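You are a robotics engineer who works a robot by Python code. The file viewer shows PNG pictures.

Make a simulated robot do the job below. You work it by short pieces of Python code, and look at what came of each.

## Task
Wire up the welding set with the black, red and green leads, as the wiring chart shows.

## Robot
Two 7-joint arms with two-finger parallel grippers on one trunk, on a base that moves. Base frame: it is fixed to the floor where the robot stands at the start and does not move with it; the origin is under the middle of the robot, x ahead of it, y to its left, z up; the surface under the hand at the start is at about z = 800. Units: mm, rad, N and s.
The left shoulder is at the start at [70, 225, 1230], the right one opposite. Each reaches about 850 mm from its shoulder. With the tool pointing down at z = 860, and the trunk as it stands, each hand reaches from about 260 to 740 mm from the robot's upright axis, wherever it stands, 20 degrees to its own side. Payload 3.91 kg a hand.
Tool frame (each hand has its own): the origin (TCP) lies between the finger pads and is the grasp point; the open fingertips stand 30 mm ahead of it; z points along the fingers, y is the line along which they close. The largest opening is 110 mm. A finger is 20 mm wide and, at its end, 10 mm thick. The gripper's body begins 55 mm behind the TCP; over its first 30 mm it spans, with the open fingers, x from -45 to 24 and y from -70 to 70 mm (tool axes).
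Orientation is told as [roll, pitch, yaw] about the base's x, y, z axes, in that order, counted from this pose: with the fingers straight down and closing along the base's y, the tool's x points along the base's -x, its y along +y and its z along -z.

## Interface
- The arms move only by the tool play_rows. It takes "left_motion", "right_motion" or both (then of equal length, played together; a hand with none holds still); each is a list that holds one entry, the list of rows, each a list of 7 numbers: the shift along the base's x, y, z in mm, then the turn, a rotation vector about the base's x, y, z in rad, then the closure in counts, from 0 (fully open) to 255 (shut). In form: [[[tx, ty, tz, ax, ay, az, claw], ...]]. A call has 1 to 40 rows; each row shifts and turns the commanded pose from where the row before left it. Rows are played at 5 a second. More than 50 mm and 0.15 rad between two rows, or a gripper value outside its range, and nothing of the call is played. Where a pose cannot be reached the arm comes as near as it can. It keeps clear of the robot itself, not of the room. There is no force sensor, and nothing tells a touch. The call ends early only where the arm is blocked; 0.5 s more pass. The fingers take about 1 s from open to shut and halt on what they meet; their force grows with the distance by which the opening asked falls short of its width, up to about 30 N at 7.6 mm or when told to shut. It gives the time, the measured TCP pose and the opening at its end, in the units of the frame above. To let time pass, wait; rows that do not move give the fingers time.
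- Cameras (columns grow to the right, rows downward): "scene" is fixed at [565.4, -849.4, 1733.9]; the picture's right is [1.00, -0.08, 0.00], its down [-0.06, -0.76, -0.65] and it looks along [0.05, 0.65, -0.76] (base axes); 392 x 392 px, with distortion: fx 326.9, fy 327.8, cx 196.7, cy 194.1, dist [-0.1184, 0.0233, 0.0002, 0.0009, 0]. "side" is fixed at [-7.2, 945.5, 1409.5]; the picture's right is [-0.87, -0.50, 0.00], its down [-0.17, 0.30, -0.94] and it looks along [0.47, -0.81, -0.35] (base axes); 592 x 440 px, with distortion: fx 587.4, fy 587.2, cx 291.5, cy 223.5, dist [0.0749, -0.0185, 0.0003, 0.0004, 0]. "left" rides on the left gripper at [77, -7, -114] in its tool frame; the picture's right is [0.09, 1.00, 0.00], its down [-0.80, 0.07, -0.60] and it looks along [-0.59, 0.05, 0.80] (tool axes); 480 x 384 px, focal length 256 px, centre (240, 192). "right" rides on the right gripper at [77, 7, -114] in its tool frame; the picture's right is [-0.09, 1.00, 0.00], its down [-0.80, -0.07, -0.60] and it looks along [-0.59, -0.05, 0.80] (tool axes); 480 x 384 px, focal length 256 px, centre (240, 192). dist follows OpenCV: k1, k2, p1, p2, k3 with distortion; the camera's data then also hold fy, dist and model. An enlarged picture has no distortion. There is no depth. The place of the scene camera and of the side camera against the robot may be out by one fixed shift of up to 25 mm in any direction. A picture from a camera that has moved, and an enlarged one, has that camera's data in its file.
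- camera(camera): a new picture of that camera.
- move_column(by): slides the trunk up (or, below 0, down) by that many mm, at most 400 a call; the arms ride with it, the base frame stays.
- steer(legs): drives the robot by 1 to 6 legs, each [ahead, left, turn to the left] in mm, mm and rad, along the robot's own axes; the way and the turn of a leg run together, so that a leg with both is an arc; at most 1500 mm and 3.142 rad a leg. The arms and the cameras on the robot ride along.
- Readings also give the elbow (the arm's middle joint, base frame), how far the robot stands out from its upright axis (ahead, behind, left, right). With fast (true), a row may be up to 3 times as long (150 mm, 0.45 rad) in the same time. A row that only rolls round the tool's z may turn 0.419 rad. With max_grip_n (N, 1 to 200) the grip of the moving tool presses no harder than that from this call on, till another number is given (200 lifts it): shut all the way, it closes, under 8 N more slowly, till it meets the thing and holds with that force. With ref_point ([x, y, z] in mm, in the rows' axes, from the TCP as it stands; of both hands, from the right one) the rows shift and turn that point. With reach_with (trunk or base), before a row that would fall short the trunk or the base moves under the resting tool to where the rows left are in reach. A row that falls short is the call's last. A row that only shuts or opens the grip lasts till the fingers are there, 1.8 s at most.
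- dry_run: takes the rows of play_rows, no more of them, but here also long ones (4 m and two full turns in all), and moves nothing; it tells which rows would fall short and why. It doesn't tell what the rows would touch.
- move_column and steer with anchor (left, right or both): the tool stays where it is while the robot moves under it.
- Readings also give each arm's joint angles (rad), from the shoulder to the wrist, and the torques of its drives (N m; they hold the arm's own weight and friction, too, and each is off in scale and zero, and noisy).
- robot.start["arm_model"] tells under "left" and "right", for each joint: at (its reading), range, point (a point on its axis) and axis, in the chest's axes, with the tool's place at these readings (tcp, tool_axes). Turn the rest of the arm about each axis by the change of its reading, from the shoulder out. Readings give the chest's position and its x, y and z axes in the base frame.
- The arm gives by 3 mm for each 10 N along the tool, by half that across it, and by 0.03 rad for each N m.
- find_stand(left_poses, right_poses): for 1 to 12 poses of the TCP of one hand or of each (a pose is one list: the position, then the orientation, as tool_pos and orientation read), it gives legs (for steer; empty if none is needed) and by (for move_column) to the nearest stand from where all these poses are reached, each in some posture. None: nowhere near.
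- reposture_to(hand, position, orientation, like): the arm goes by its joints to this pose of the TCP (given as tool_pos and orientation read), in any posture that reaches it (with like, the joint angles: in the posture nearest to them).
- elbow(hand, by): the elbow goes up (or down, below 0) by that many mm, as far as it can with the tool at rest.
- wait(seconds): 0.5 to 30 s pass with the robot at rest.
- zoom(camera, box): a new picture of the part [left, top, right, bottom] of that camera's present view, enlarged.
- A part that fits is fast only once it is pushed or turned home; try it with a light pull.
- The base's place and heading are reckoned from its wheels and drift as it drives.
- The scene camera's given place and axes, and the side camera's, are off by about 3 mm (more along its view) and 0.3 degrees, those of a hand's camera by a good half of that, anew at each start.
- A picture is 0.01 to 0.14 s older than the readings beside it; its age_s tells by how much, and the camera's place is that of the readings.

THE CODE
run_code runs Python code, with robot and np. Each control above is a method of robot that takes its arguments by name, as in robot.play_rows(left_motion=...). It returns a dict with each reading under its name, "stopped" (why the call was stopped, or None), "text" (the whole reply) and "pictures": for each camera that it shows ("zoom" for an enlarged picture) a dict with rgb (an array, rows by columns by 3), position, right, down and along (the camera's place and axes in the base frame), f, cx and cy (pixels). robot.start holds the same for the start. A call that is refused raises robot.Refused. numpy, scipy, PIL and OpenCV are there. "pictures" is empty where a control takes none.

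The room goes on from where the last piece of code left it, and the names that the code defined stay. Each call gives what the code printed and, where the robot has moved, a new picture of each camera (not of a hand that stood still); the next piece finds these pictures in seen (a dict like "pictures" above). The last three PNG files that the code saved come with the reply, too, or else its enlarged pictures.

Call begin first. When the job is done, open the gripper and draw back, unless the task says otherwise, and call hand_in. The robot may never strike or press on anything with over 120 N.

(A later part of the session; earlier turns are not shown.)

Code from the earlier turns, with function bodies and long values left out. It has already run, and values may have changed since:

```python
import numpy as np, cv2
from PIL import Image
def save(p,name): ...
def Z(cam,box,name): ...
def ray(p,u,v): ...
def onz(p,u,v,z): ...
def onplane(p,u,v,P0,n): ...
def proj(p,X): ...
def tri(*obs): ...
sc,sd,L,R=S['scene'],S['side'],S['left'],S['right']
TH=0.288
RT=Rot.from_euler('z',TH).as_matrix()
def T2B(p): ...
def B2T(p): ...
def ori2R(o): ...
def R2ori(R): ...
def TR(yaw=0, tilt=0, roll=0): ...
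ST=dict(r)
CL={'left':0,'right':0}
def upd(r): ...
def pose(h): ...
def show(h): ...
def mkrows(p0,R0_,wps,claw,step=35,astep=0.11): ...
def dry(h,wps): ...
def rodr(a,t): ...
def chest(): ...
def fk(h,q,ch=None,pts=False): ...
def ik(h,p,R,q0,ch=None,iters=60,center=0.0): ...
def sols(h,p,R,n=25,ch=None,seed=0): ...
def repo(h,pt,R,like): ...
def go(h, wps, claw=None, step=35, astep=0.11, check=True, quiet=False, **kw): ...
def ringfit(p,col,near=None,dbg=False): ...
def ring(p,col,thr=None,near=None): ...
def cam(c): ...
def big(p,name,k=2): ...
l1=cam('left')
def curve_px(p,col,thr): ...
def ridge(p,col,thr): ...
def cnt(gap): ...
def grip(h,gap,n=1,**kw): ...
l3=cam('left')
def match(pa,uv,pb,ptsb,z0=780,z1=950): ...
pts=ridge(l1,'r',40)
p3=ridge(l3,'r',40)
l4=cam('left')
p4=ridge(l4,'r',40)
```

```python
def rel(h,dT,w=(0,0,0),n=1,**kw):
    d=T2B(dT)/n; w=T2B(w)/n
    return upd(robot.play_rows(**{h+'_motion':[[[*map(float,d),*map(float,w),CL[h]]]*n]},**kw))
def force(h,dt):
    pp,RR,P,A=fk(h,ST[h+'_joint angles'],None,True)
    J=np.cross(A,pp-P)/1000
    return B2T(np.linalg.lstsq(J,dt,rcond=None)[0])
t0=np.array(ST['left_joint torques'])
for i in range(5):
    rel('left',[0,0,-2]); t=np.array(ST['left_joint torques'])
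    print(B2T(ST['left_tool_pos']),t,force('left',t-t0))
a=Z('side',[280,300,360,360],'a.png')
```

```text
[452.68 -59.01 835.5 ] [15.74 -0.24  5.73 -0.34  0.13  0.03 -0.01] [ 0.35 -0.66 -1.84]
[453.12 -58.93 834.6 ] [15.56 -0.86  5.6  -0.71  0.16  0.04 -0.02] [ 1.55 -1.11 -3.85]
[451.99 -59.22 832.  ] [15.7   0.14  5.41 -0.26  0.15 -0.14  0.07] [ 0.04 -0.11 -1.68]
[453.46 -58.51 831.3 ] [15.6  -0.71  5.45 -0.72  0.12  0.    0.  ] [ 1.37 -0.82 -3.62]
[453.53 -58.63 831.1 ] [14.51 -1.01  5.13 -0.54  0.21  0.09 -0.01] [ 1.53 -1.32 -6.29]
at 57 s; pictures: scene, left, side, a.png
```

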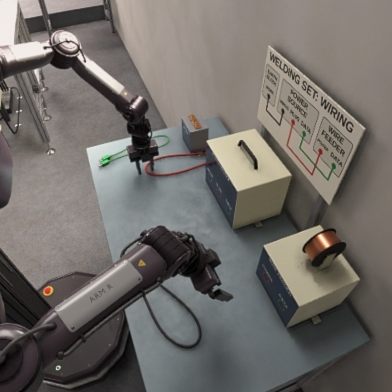

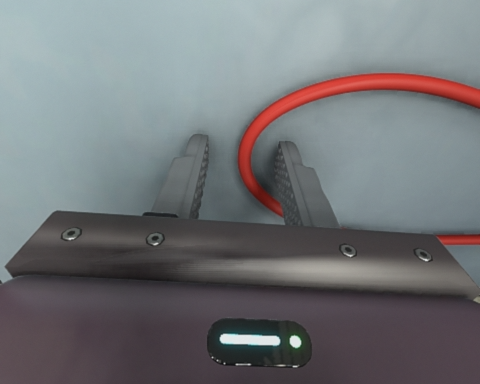

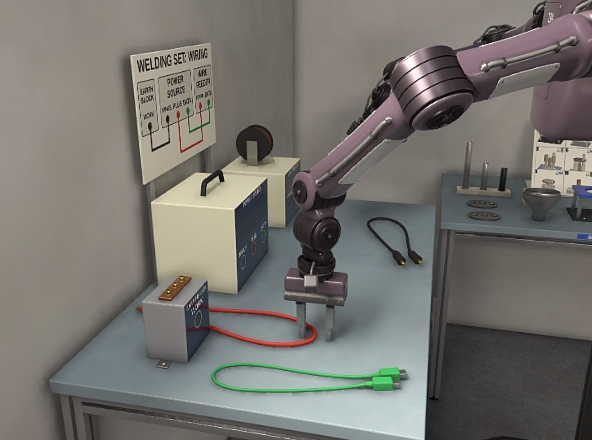

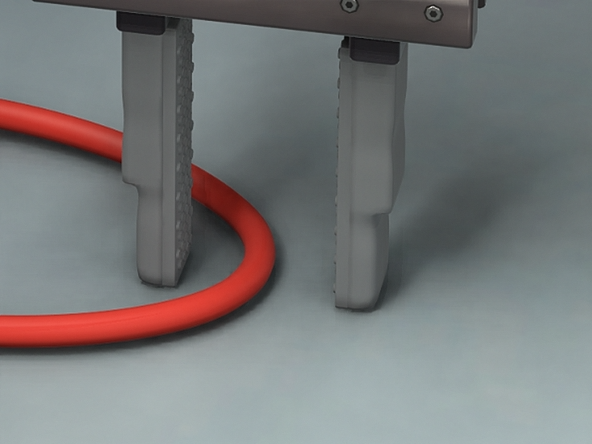

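```python
rel('left',[0,0,3.5])
grip('left',0,max_grip_n=20)
if ST['left_finger_gap']>4:
    go('left',[([450,-60,845],TR(-90)),([400,-75,850],TR(-88))],step=12)
a=Z('side',[110,260,360,380],'a.png')
b=Z('scene',[120,110,240,210],'b.png')
```

```text
left gap 8.4
left T [397.27 -74.61 849.7 ] rpy [  0.23   0.06 -87.95] gap 8.1 q [ 1.39  0.7  -2.12  1.53 -0.89 -0.12  0.86] elb [ 249.   94. 1296.]
at 61 s; pictures: scene, left, side, a.png, b.png
```

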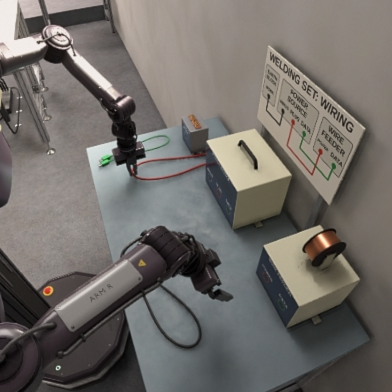

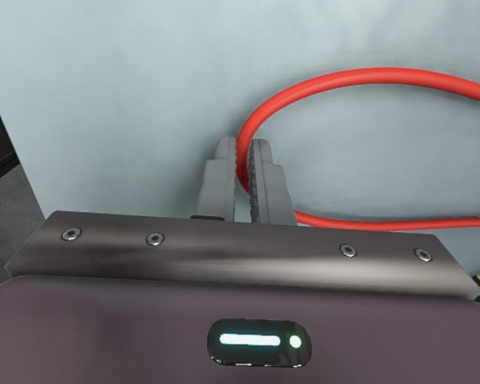

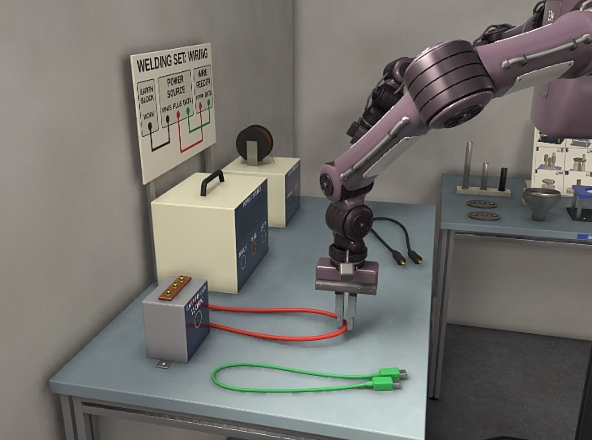

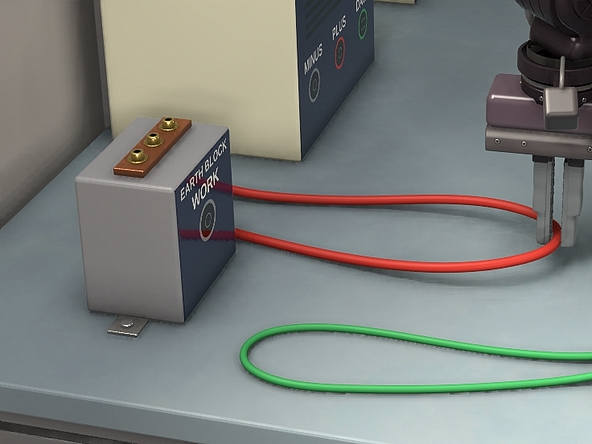

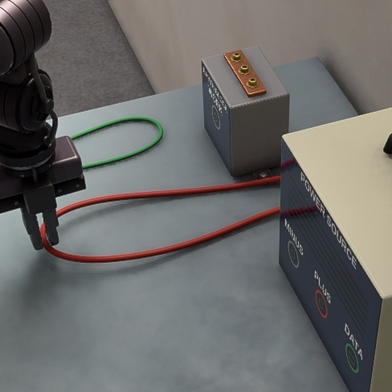

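```python
go('left',[([330,-110,850],TR(-83)),([265,-160,850],TR(-78))],step=15)
a=Z('side',[150,260,450,400],'a.png')
b=Z('scene',[80,110,240,230],'b.png')
```

```text
left T [ 266.6  -161.89  849.3 ] rpy [ -0.11   0.11 -78.21] gap 8.1 q [ 1.29  0.67 -2.09  1.93 -0.98 -0.43  1.39] elb [ 247.   89. 1262.]
at 64 s; pictures: scene, left, side, a.png, b.png
```

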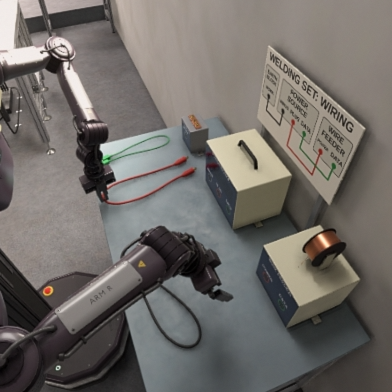

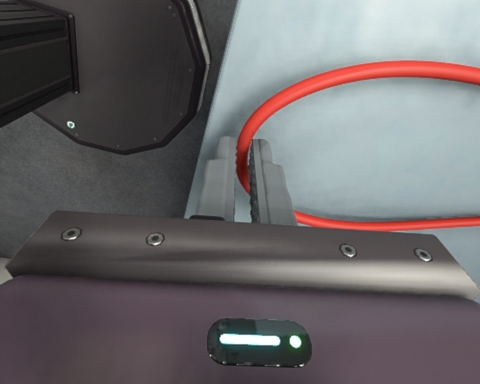

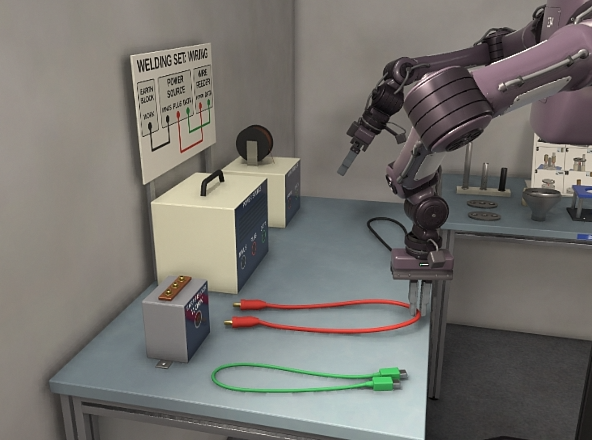

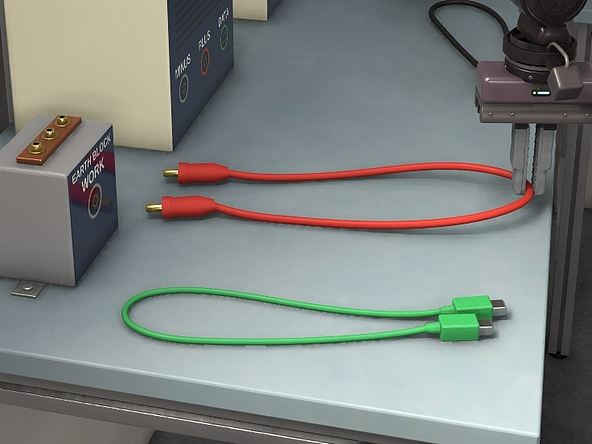

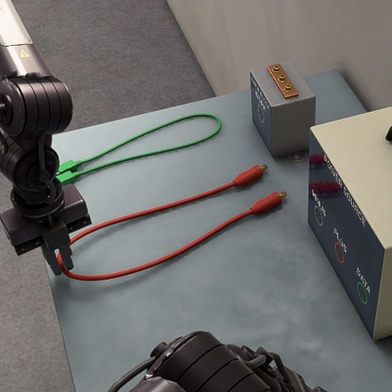

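```python
a=Z('side',[218,290,278,335],'a.png')
for uv in [(193,170),(186,158),(107,203)]: print(B2T(onz(sc,*uv,813)))
for uv in [(124,266),(135,257),(185,347),(200,335)]: print(B2T(onz(sc,*uv,808)))
```

```text
[ 619.77 -114.97  813.  ]
[617.62 -39.69 813.  ]
[ 265.97 -158.18  813.  ]
[ 265.45 -429.39  808.  ]
[ 306.7  -410.15  808.  ]
[ 361.57 -730.78  808.  ]
[ 411.58 -715.21  808.  ]
at 64 s; pictures: a.png
```

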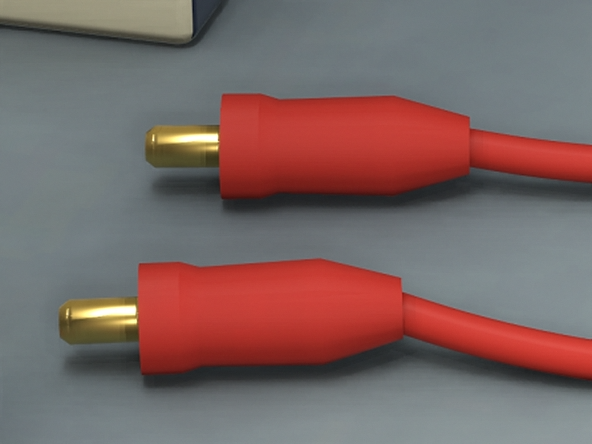

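```python
go('right',[([450,-800,1060],TR(20,20))])
go('left',[([280,-240,875],TR(-68)),([320,-330,880],TR(-52)),([390,-430,880],TR(-36)),([450,-490,865],TR(-25))],step=18)
b=Z('scene',[80,130,260,310],'b.png')
```

```text
right T [ 449.92 -798.17 1061.9 ] rpy [  0.   -20.    19.71] gap 110.0 q [ 1.01  1.41 -1.02  1.51 -1.22  0.01  1.29] elb [  74. -829. 1315.]
DRY: left hand would fall short: row 20, 21, 22, 23 (row 20: the arm would meet the robot's body; short by 18.0 mm and 0.035 rad; no clear posture reaches the last pose from here; it does with the base 0.0 mm ahead and -100.0 to the left; it does with the tool turned by [-0.07, -0.524, 0.0] rad about the base axes; with reach_with the robot looks for a place from which the rows are in reach)
at 66 s; pictures: scene, right, side, b.png
```

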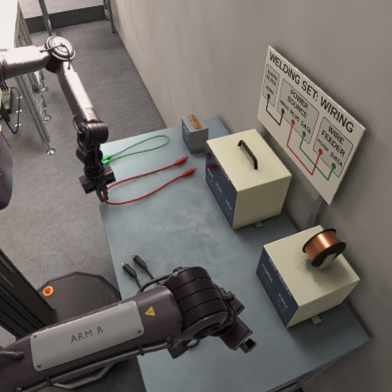

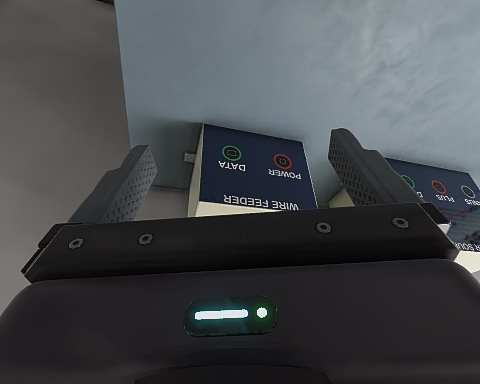

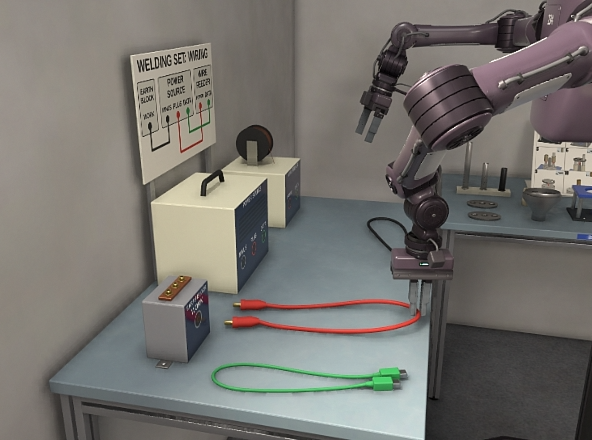

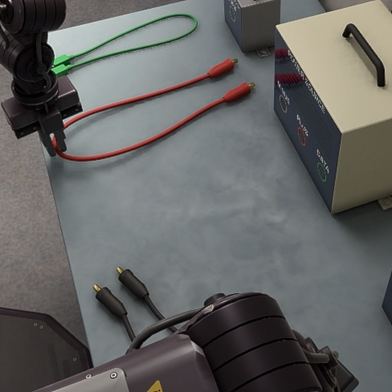

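```python
for n,(u,v) in dict(leg=(436,398),wallfoot=(450,324),wallfoot2=(590,341)).items(): print(n,B2T(onz(sd,u,v,0)))
for z in [600,700,750,800]:
    print(z,[B2T(onz(sd,u,v,z)).round() for u,v in [(442,175),(441,224),(590,240)]])
print([B2T(onz(sd,u,v,801)).round() for u,v in [(436,206),(300,197)]])
go('left',[([280,-240,875],TR(-68)),([320,-330,880],TR(-52)),([390,-410,880],TR(-38))],step=18)
a=Z('side',[400,150,592,440],'a.png')
b=Z('scene',[80,130,260,310],'b.png')
```

```text
leg [  162.95 -1059.12     0.  ]
wallfoot [  101.76 -1643.8      0.  ]
wallfoot2 [ -490.84 -1643.44     0.  ]
600 [array([  188., -2086.,   600.]), array([  192., -1350.,   600.]), array([ -327., -1302.,   600.])]
700 [array([  197., -1716.,   700.]), array([  201., -1071.,   700.]), array([ -254., -1029.,   700.])]
750 [array([  201., -1531.,   750.]), array([ 205., -932.,  750.]), array([-218., -893.,  750.])]
800 [array([  206., -1346.,   800.]), array([ 209., -792.,  800.]), array([-181., -756.,  800.])]
[array([ 225., -957.,  801.]), array([ 673., -950.,  801.])]
left T [ 390.62 -410.77  879.7 ] rpy [ -0.34  -0.23 -37.87] gap 8.0 q [ 1.22 -0.16 -1.78  0.99 -1.24 -0.2   2.06] elb [ 290. -152. 1236.]
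at 70 s; pictures: scene, left, side, a.png, b.png
```

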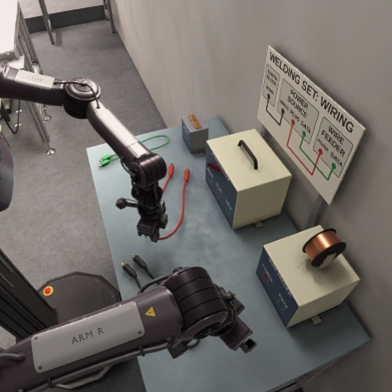

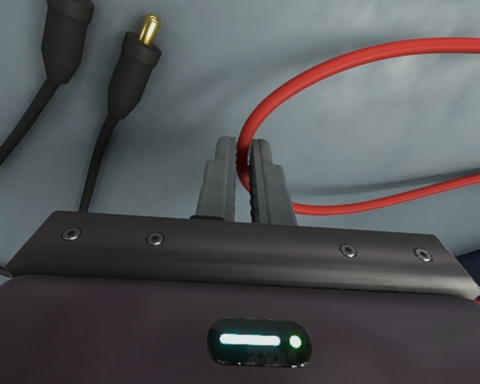

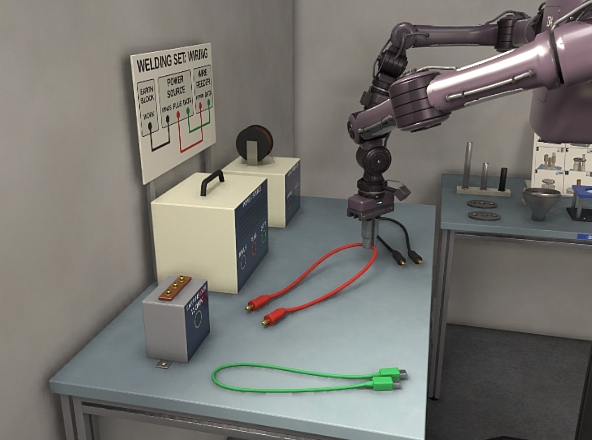

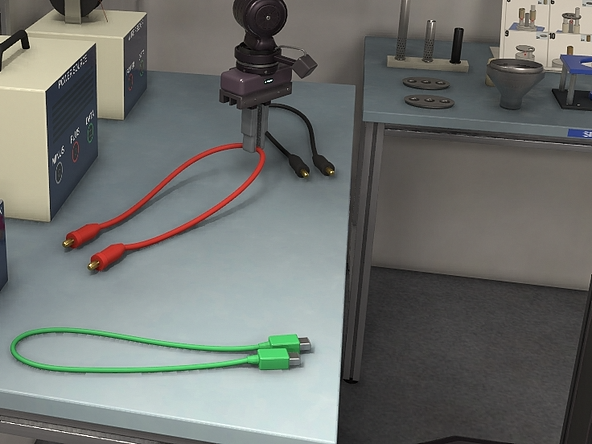

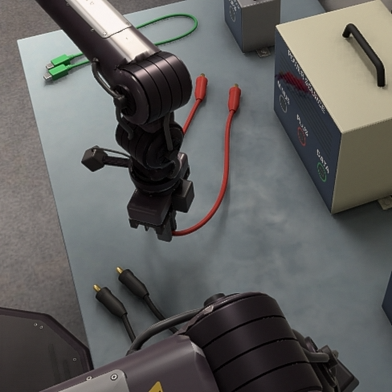

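```python
go('left',[([440,-410,875],TR(-30))],step=18)
upd(robot.steer(legs=[[0,-110,0]])); show('left')
p=B2T(pose('left')[0])
go('left',[([480,p[1]+10,865],TR(-18))],step=18)
upd(robot.steer(legs=[[0,-150,0]])); show('left'); print(B2T([*ST['robot x, y, heading'][:2],0]))
b=Z('scene',[80,130,280,330],'b.png')
```

```text
left T [ 440.44 -409.46  874.  ] rpy [  0.46  -0.06 -30.19] gap 7.3 q [ 1.22 -0.29 -1.79  0.63 -1.23 -0.12  1.99] elb [ 278. -190. 1237.]
left T [ 441.81 -519.59  874.8 ] rpy [  0.29   0.   -29.91] gap 7.8 q [ 1.22 -0.3  -1.78  0.62 -1.23 -0.12  1.98] elb [ 276. -301. 1239.]
DRY: left hand would fall short: row 2, 3 (row 2: the arm would meet the robot's body; short by 7.0 mm and 0.035 rad; the last pose is in reach with the trunk moved by -50.0 mm; with reach_with the robot looks for a place from which the rows are in reach)
left T [ 441.39 -672.05  873.6 ] rpy [  0.46   0.23 -29.97] gap 7.8 q [ 1.21 -0.3  -1.79  0.61 -1.23 -0.12  1.98] elb [ 277. -453. 1241.]
[ -52.97 -568.89    0.  ]
at 75 s; pictures: scene, right, left, side, b.png
```

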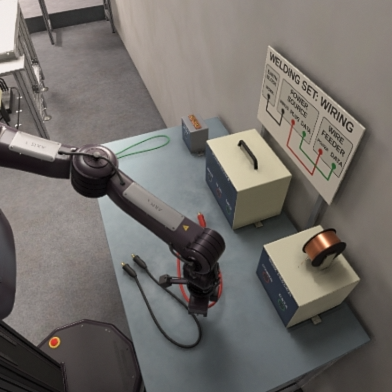

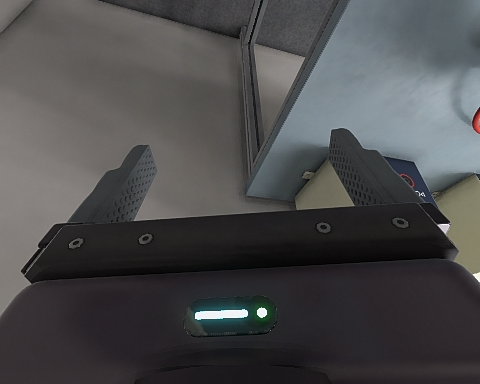

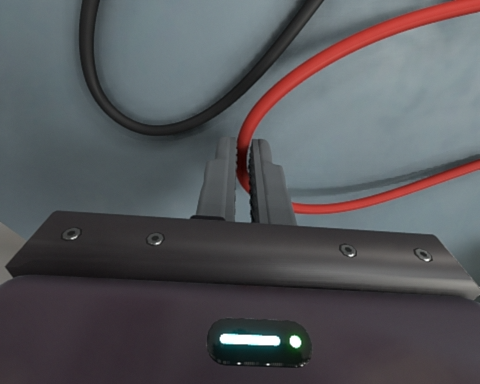

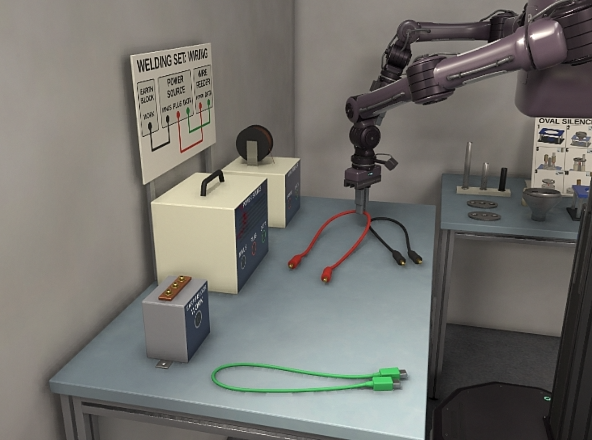

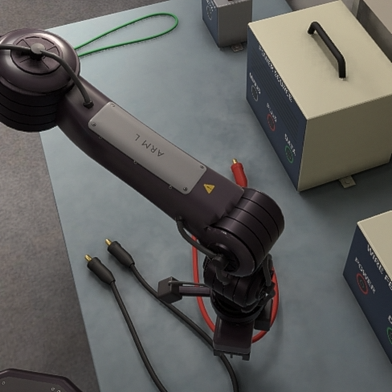

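```python
upd(robot.steer(legs=[[40,-20,0]])); show('left')
upd(robot.move_column(by=-35)); show('left')
grip('left',35)
rel('left',[0,0,80],n=3); show('left')
p=B2T(pose('left')[0])
go('left',[([430,-450,1000],TR(-10,10))],claw=0)
b=Z('scene',[100,180,260,360],'b.png')
```

```text
left T [ 483.22 -691.74  872.6 ] rpy [  0.29   0.34 -29.97] gap 7.8 q [ 1.21 -0.3  -1.78  0.61 -1.23 -0.12  1.98] elb [ 317. -474. 1235.]
left T [ 483.1  -690.04  840.1 ] rpy [  0.29   0.06 -30.02] gap 7.8 q [ 1.21 -0.31 -1.78  0.59 -1.23 -0.13  1.97] elb [ 318. -477. 1205.]
left gap 35.0
left T [ 482.   -690.23  919.5 ] rpy [  0.4    0.17 -30.02] gap 35.0 q [ 1.33 -0.2  -1.65  0.85 -1.4  -0.16  2.09] elb [ 338. -447. 1236.]
left T [ 430.11 -452.08 1000.3 ] rpy [ -0.06 -10.14  -9.68] gap 110.0 q [ 1.63  0.75 -1.79  2.01 -1.3  -0.2   2.65] elb [ 287. -176. 1315.]
at 83 s; pictures: scene, right, left, side, b.png
```

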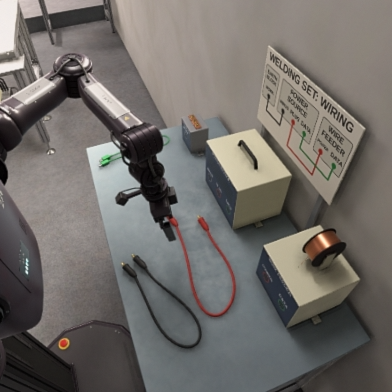

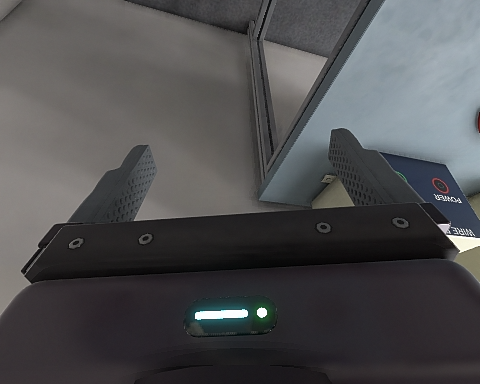

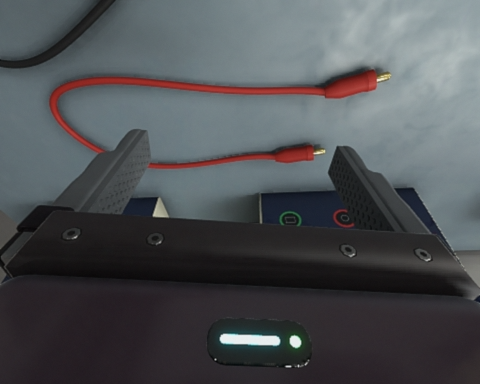

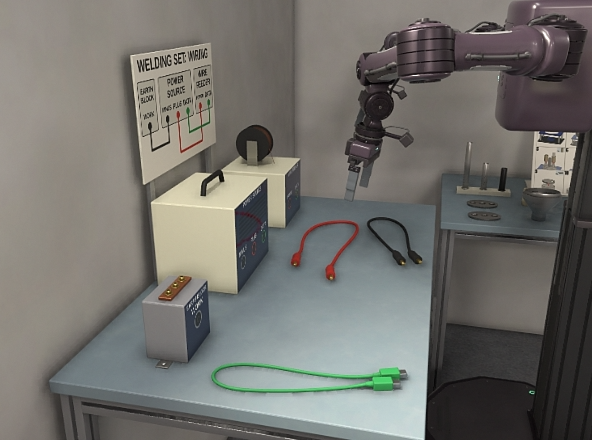

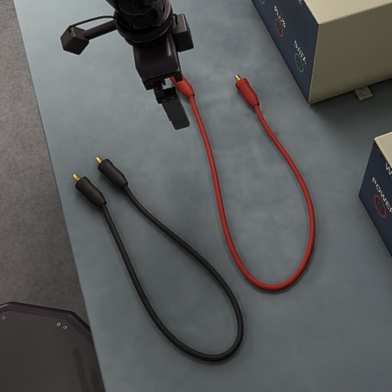

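```python
def base(): return B2T([*ST['robot x, y, heading'][:2],0])[:2].round(1), round(ST['robot x, y, heading'][2]-TH,4), ST['chest position'][2]
upd(robot.steer(legs=[[-60,0,0],[0,330,0]])); print(base()); show('left'); show('right')
go('left',[([400,60,1100],TR(-20,20))])
go('right',[([330,-480,920],TR(105,25))],claw=cnt(40))
r1=cam('right')
```

```text
(array([ -75.2, -260.6]), -0.001, 1306.3)
left T [ 370.82 -126.22 1001.  ] rpy [  0.11 -10.08  -9.91] gap 110.0 q [ 1.63  0.74 -1.79  2.01 -1.3  -0.2   2.65] elb [ 232.  155. 1314.]
right T [ 431.85 -751.09 1024.4 ] rpy [  0.06 -20.05  19.6 ] gap 110.0 q [ 1.    1.41 -1.01  1.51 -1.22  0.01  1.29] elb [  57. -783. 1278.]
left T [ 398.1    61.98 1098.7 ] rpy [ -0.4  -19.94 -19.71] gap 110.0 q [ 1.78  1.37 -1.64  2.03 -1.33 -0.01  1.89] elb [  76.  254. 1319.]
right T [ 331.   -478.21  920.1 ] rpy [  0.11 -25.38 104.85] gap 40.3 q [ 0.92  1.09 -1.22  1.79 -1.24  0.09  0.34] elb [ 122. -748. 1218.]
at 92 s; pictures: scene, right, left, side
```

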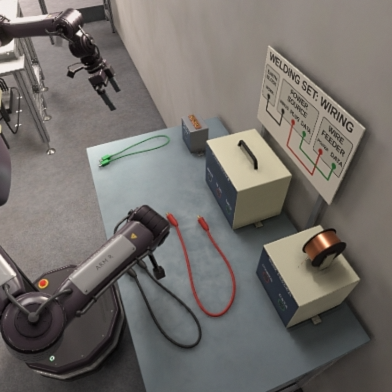

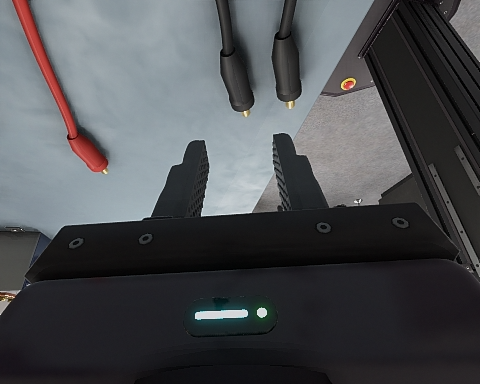

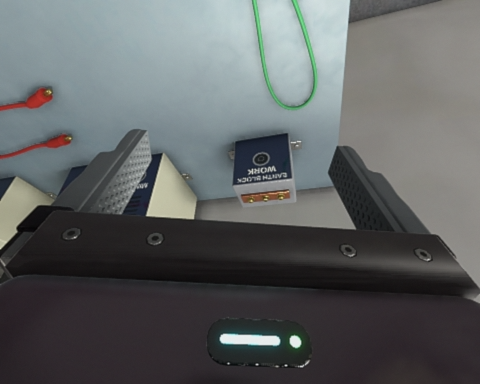

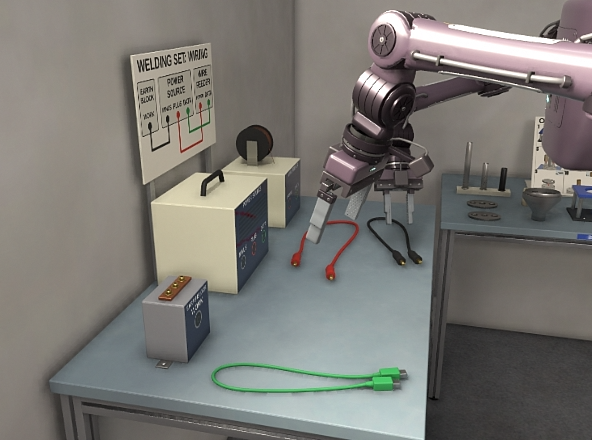

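```python
def ZZ(cam_,box,name=None,k=2):
    p=robot.zoom(camera=cam_,box=[float(x) for x in box])['pictures']['zoom']
    if name: big(p,name,k)
    return p
za=ZZ('right',[200,25,320,125],'a.png')
zb=ZZ('side',[380,235,435,275],'b.png')
```

```text
at 92 s; pictures: a.png, b.png
```

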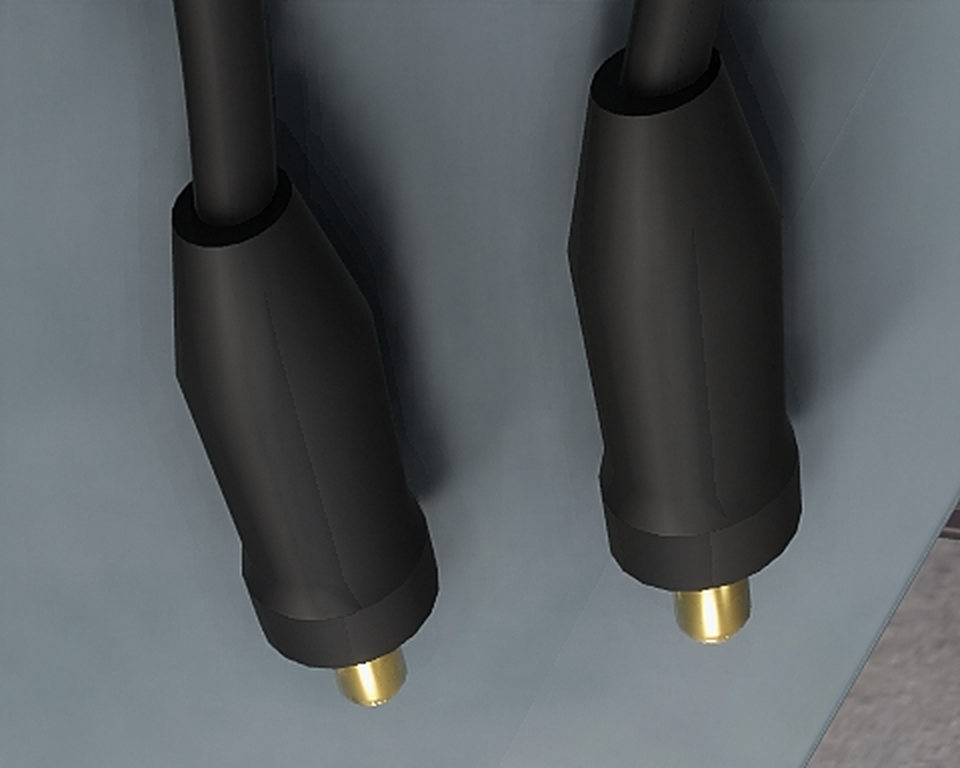

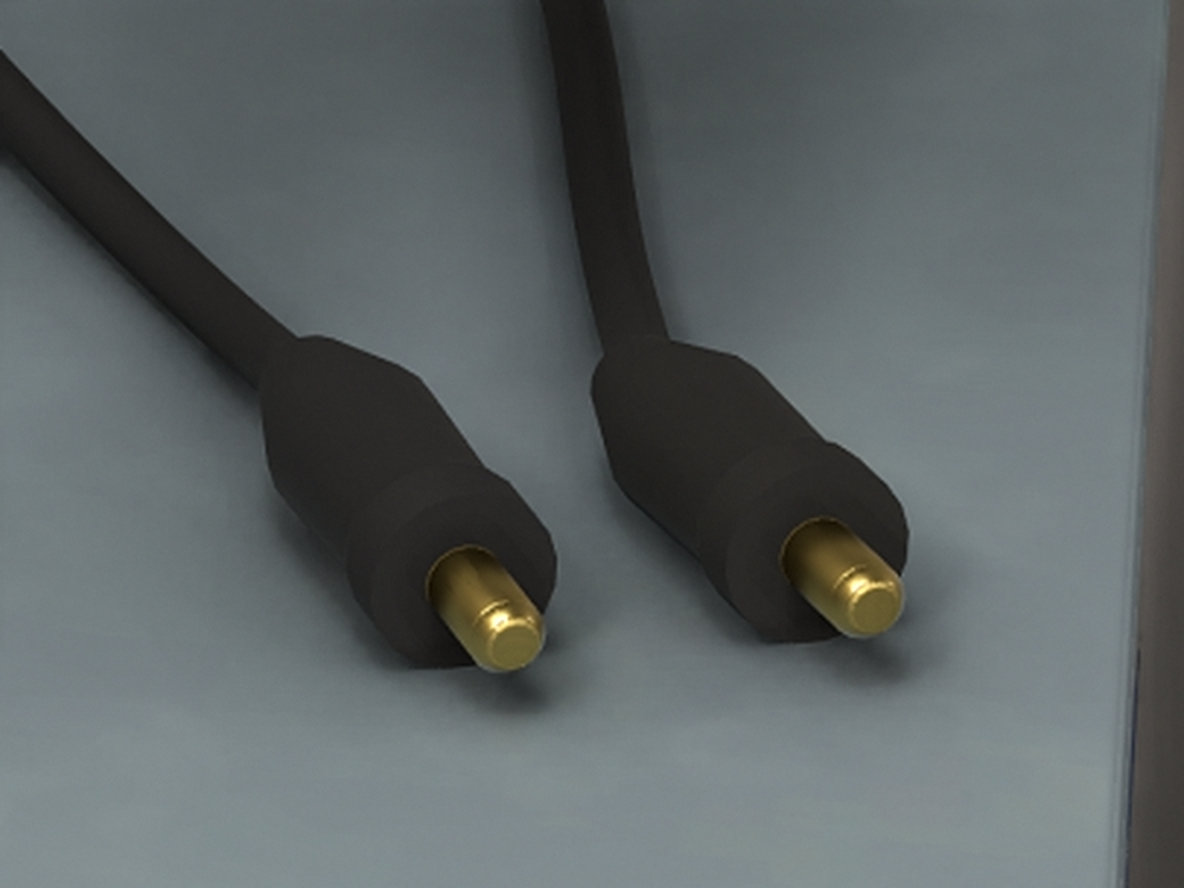

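```python
PROF=[(16,3),(14.5,4.5),(0,4.5),(0,11),(-8,11),(-11,9.6),(-36,10.2),(-53,5.5)]
def basis(a):
    a=np.array(a,float); a/=np.linalg.norm(a); l=np.cross([0,0,1.],a); l/=np.linalg.norm(l); return a,l,np.cross(a,l)
def dirT(yaw,el=0):
    y=np.radians(yaw);e=np.radians(el); return np.array([np.cos(y)*np.cos(e),np.sin(y)*np.cos(e),np.sin(e)])
def projN(p,X):
    r=np.array(X,float)-p['position']; z=r@p['along']
    return np.stack([p['f']*(r@p['right'])/z+p['cx'],p.get('fy',p['f'])*(r@p['down'])/z+p['cy']],-1)
def circ(C,a,r,n=48):
    a,l,u=basis(a); t=np.linspace(0,2*np.pi,n)[:,None]; return np.array(C)+r*(np.cos(t)*l+np.sin(t)*u)
def overlay(p,curves,name,k=2,gam=1.0):
    im=p['rgb']
    if gam!=1: im=(255*(im/255.)**gam).astype(np.uint8)
    im=cv2.resize(im,None,fx=k,fy=k,interpolation=cv2.INTER_CUBIC)
    for c in curves:
        q=projN(p,np.array(c)@RT.T)*k-0.5
        cv2.polylines(im,[np.round(q*16).astype(np.int32)],False,(255,255,0),1,cv2.LINE_AA,4)
    Image.fromarray(im).save(name)
def plugcurves(C,a): return [circ(np.array(C)+s*np.array(a),a,r) for s,r in PROF]
for nm,rear,tip in [('in',(232,205),(373,688)),('out',(655,78),(713,622))]:
    A=B2T(onz(za,rear[0]/2,rear[1]/2,810.5)); B=B2T(onz(za,tip[0]/2,tip[1]/2,810.5))
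    d=B-A; print(nm,A,B,np.linalg.norm(d),np.degrees(np.arctan2(d[1],d[0])))
    if nm=='in': a1=d/np.linalg.norm(d); C1=B-16*a1
    else: a2=d/np.linalg.norm(d); C2=B-16*a2
overlay(za,plugcurves(C1,a1)+plugcurves(C2,a2),'a.png',gam=0.6)
```

```text
in [ 336.18 -481.83  810.5 ] [ 310.47 -423.1   810.5 ] 64.11077793736172 113.64713581138172
out [ 300.23 -499.63  810.5 ] [ 272.43 -439.32  810.5 ] 66.40848308031194 114.74601420667273
at 92 s; pictures: a.png
```

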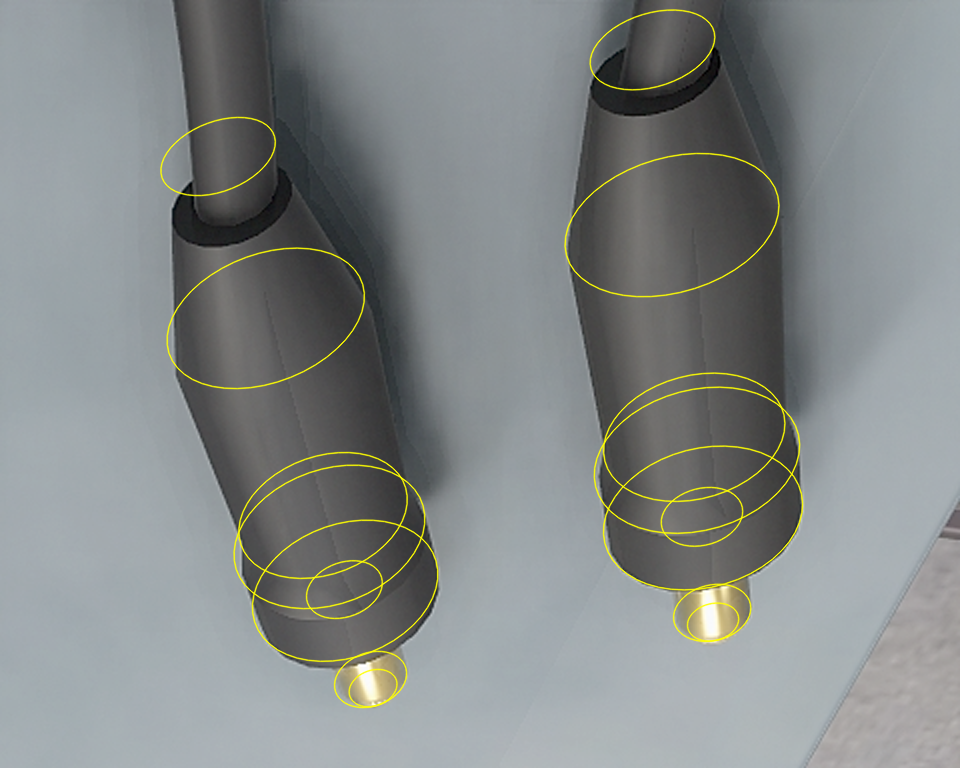

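```python
PROF=[(15,3),(13.5,4.5),(0,4.5),(0,11),(-8,11),(-11,9.6),(-34.5,10.2),(-50,5.5)]
TILT=22; ZT=801.0
def grasp_pose(C,yaw,s=-22.5,tilt=TILT,clear=1.2):
    a=dirT(yaw); t=np.radians(tilt)
    z=ZT+clear+30*np.cos(t)+10*np.sin(t); h=z-C[2]
    G=np.array(C)+s*a
    P=G-a*h*np.tan(t); P[2]=z
    return P,TR(yaw,tilt)
C1=np.array([316.6,-437.1,810.5]); y1=113.6
P,Rg=grasp_pose(C1,y1); print(P)
go('right',[(P+[0,0,40],Rg),(P+[0,0,22],Rg)],claw=cnt(29),step=20)
upd(robot.wait(seconds=0.5)); show('right')
za=ZZ('right',[180,70,320,190])
overlay(za,plugcurves(C1,dirT(y1)),'a.png',gam=0.6)
```

```text
[ 329.37 -466.33  833.76]
right T [ 330.24 -466.72  855.9 ] rpy [ -0.06 -21.72 113.67] gap 29.3 q [ 0.89  0.95 -1.31  1.64 -1.2  -0.03  0.15] elb [ 146. -719. 1190.]
right T [ 330.17 -466.6   856.5 ] rpy [ -0.06 -21.6  113.67] gap 29.3 q [ 0.89  0.95 -1.31  1.64 -1.2  -0.03  0.15] elb [ 146. -719. 1190.]
at 93 s; pictures: scene, right, side, a.png
```

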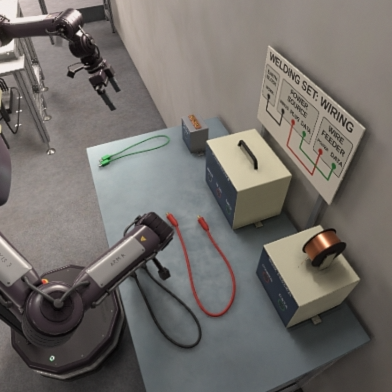

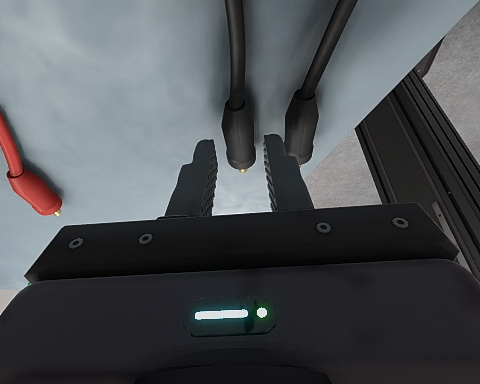

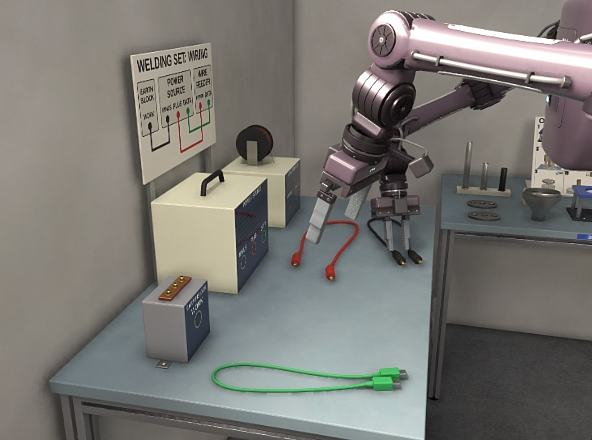

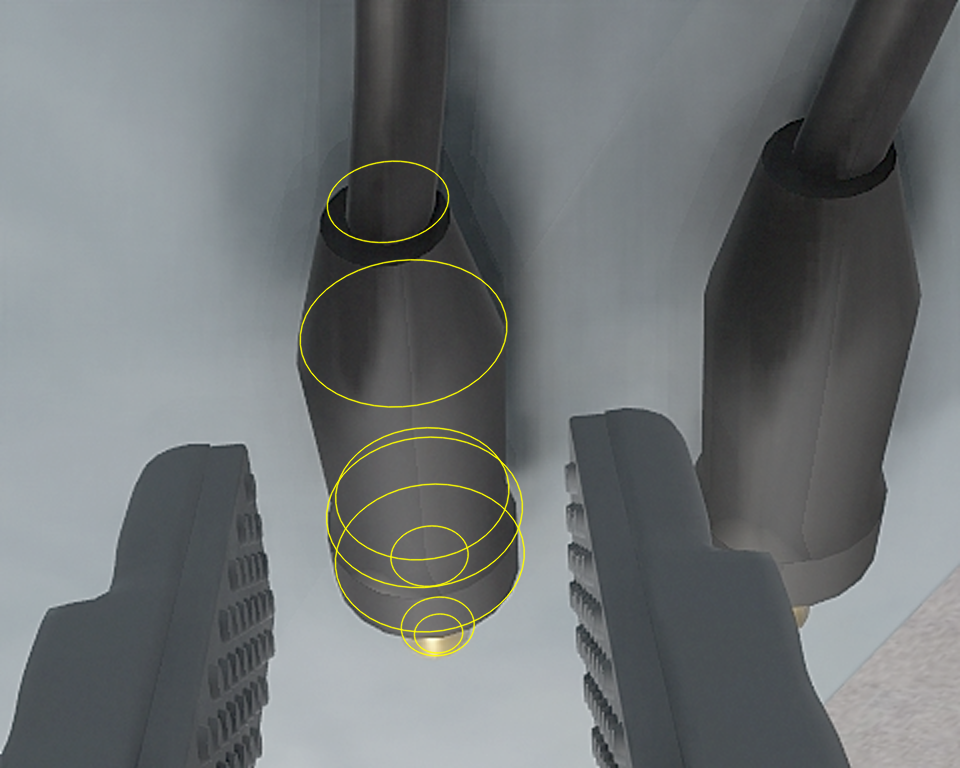

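```python
t0=np.array(ST['right_joint torques'])
rel('right',[-0.5,0,-22.5],n=3); show('right'); print(force('right',np.array(ST['right_joint torques'])-t0))
zb=ZZ('side',[375,225,435,272],'b.png',1)
grip('right',0,max_grip_n=200); show('right')
rel('right',[0,0,40],n=3); show('right')
za=ZZ('right',[190,110,290,220],'a.png')
zc=ZZ('side',[375,215,435,262],'c.png',1)
```

```text
right T [ 328.8  -467.34  834.3 ] rpy [ -0.06 -21.72 113.67] gap 29.3 q [ 0.86  0.92 -1.33  1.59 -1.16 -0.04  0.11] elb [ 148. -713. 1183.]
[-0.04 -0.71 -0.94]
right gap 19.9
right T [ 329.94 -466.32  832.8 ] rpy [ -0.06 -21.72 113.67] gap 19.9 q [ 0.86  0.92 -1.33  1.58 -1.16 -0.04  0.11] elb [ 151. -714. 1181.]
right T [ 330.19 -466.18  873.  ] rpy [  0.   -21.72 113.67] gap 19.9 q [ 0.9   0.97 -1.29  1.69 -1.24 -0.02  0.18] elb [ 144. -722. 1197.]
at 96 s; pictures: scene, right, side, b.png, a.png, c.png
```

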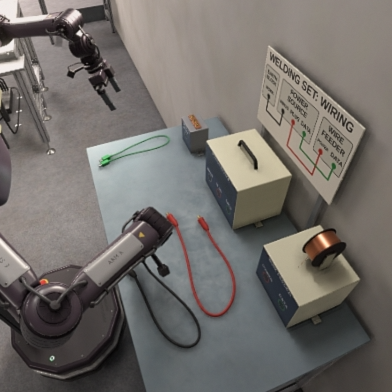

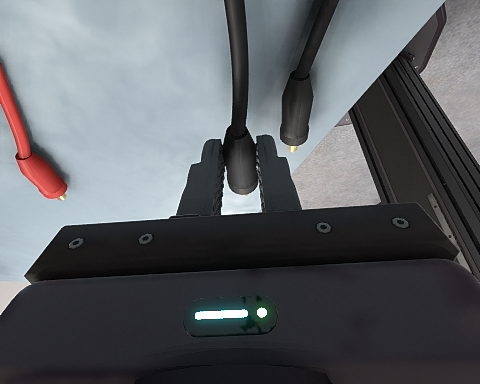

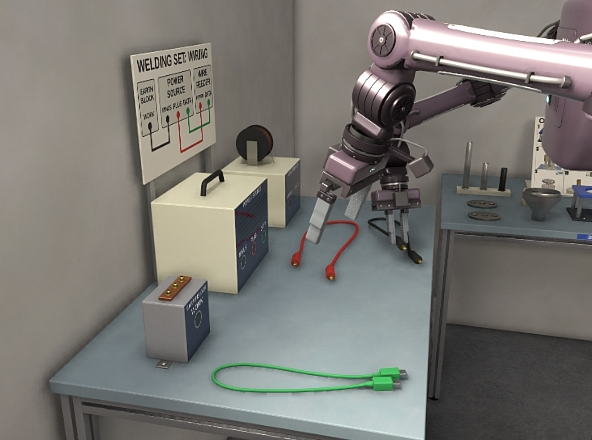

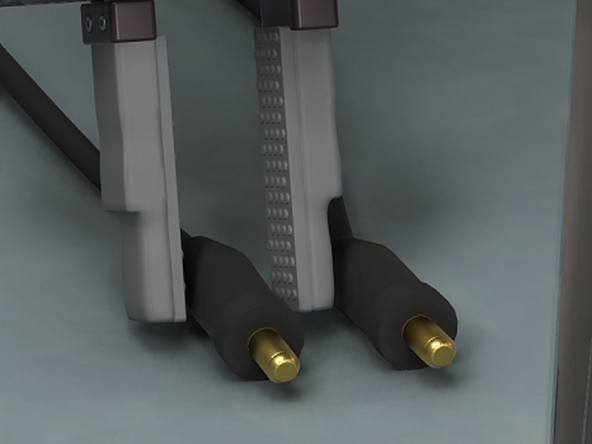

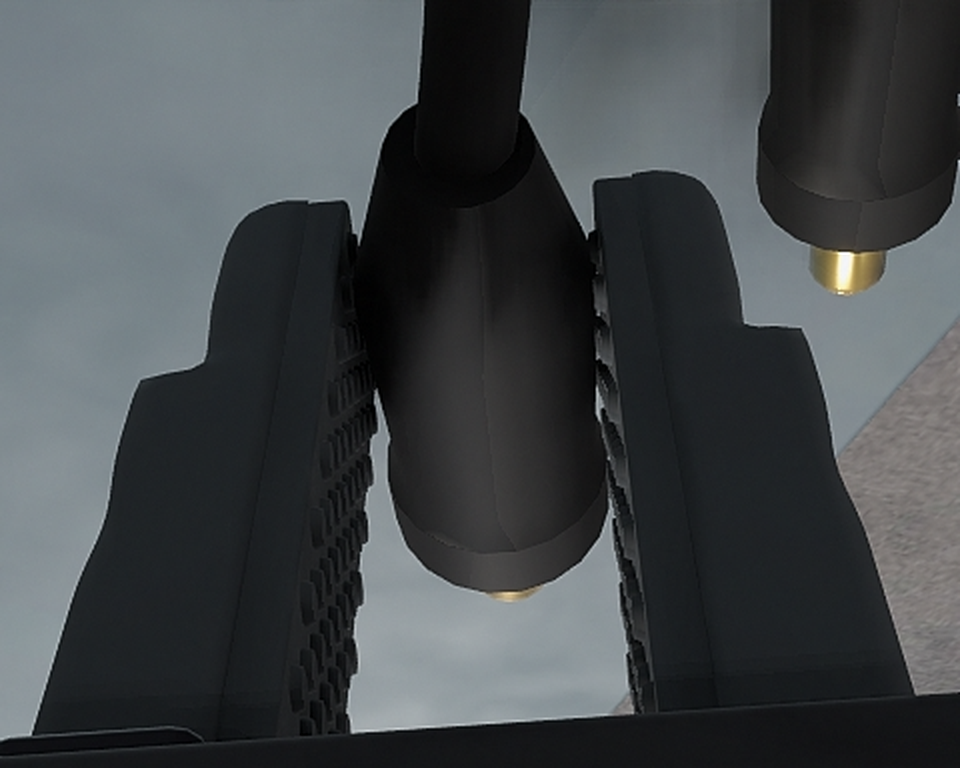

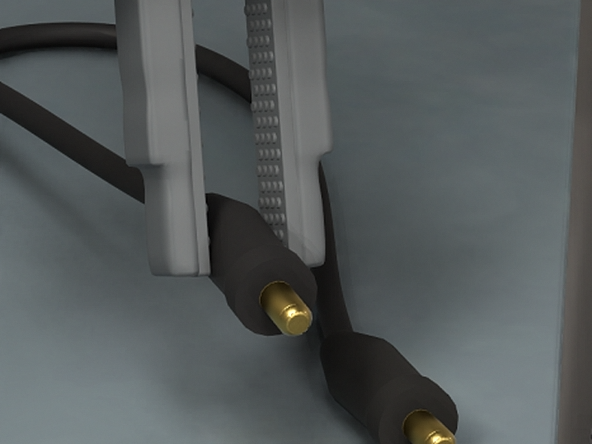

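```python
go('right',[([375,-420,885],TR(97,TILT)),([400,-360,890],TR(87,TILT))],step=12,astep=0.06)
a=Z('side',[280,180,450,310],'a.png')
b=Z('scene',[100,180,260,360],'b.png')
```

```text
right T [ 399.41 -359.24  890.6 ] rpy [ -0.   -21.94  86.97] gap 19.9 q [ 0.93  0.7  -1.24  1.58 -1.18 -0.2   0.73] elb [ 195. -666. 1169.]
at 100 s; pictures: scene, right, side, a.png, b.png
```

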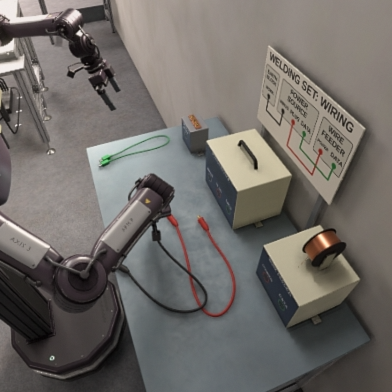

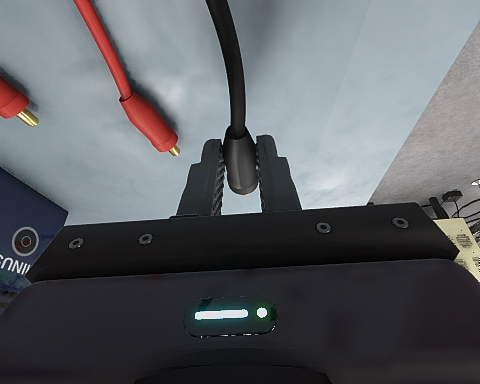

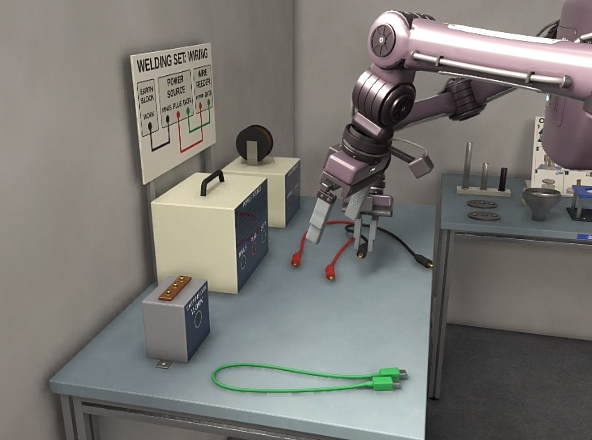

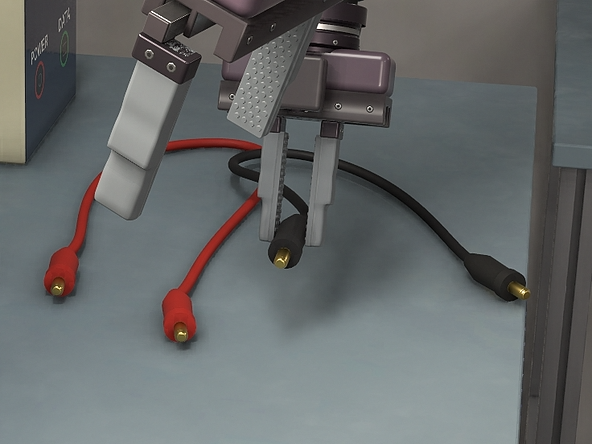

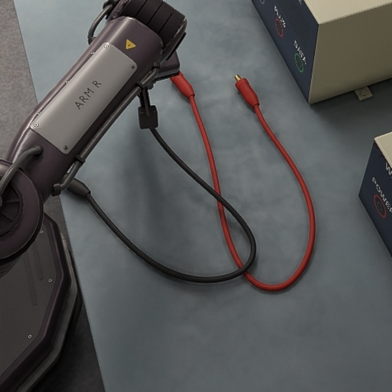

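```python
go('right',[([385,-410,880],TR(92,TILT)),([375,-450,850],TR(98,TILT))],step=10,astep=0.06)
a=Z('side',[340,200,450,283],'a.png')
b=Z('scene',[100,180,260,360],'b.png')
```

```text
right T [ 376.32 -451.27  849.8 ] rpy [ -0.17 -22.    97.8 ] gap 19.9 q [ 0.87  0.88 -1.27  1.54 -1.13 -0.06  0.36] elb [ 157. -703. 1178.]
at 103 s; pictures: scene, right, side, a.png, b.png
```

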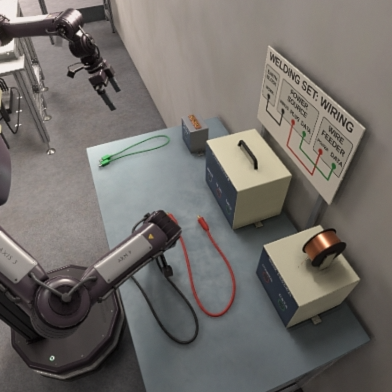

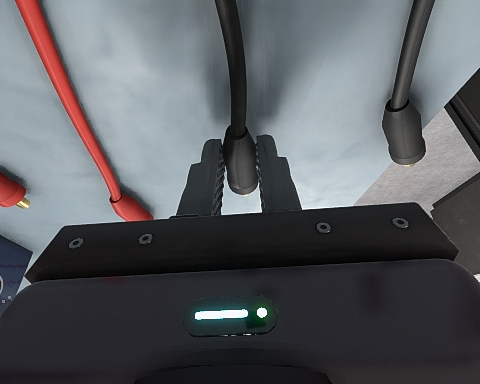

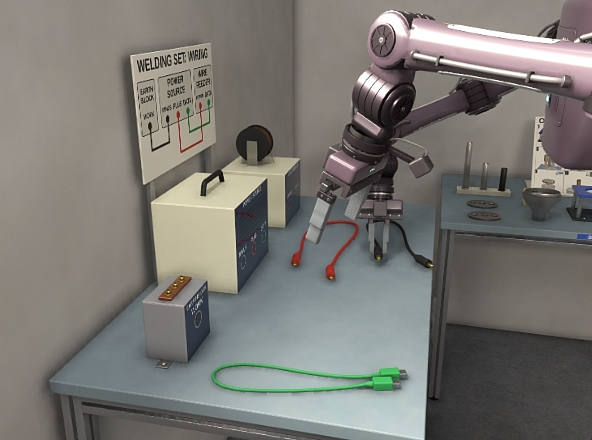

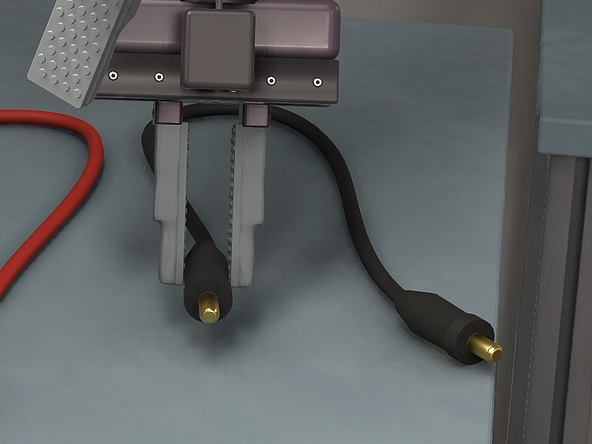

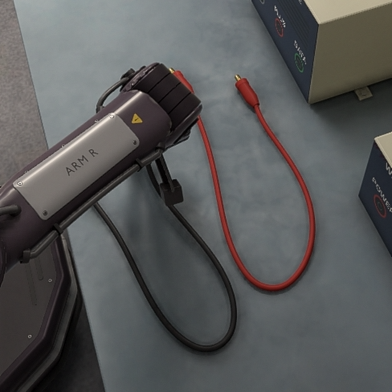

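```python
rel('right',[-8,0,-15.5],n=3); show('right')
grip('right',32)
rel('right',[0,0,50],n=3)
go('right',[([275,-490,880],TR(125,TILT))],step=20)
upd(robot.wait(seconds=0.5))
za=ZZ('right',[170,50,330,190],'a.png')
```

```text
right T [ 367.27 -451.2   832.7 ] rpy [ -0.23 -22.    97.8 ] gap 19.9 q [ 0.84  0.88 -1.28  1.53 -1.09 -0.07  0.34] elb [ 152. -709. 1171.]
right gap 31.9
right T [ 275.3  -489.87  878.7 ] rpy [ -0.06 -22.17 125.02] gap 31.9 q [ 0.85  1.09 -1.29  1.83 -1.27 -0.01  0.01] elb [ 114. -741. 1206.]
at 108 s; pictures: scene, right, side, a.png
```

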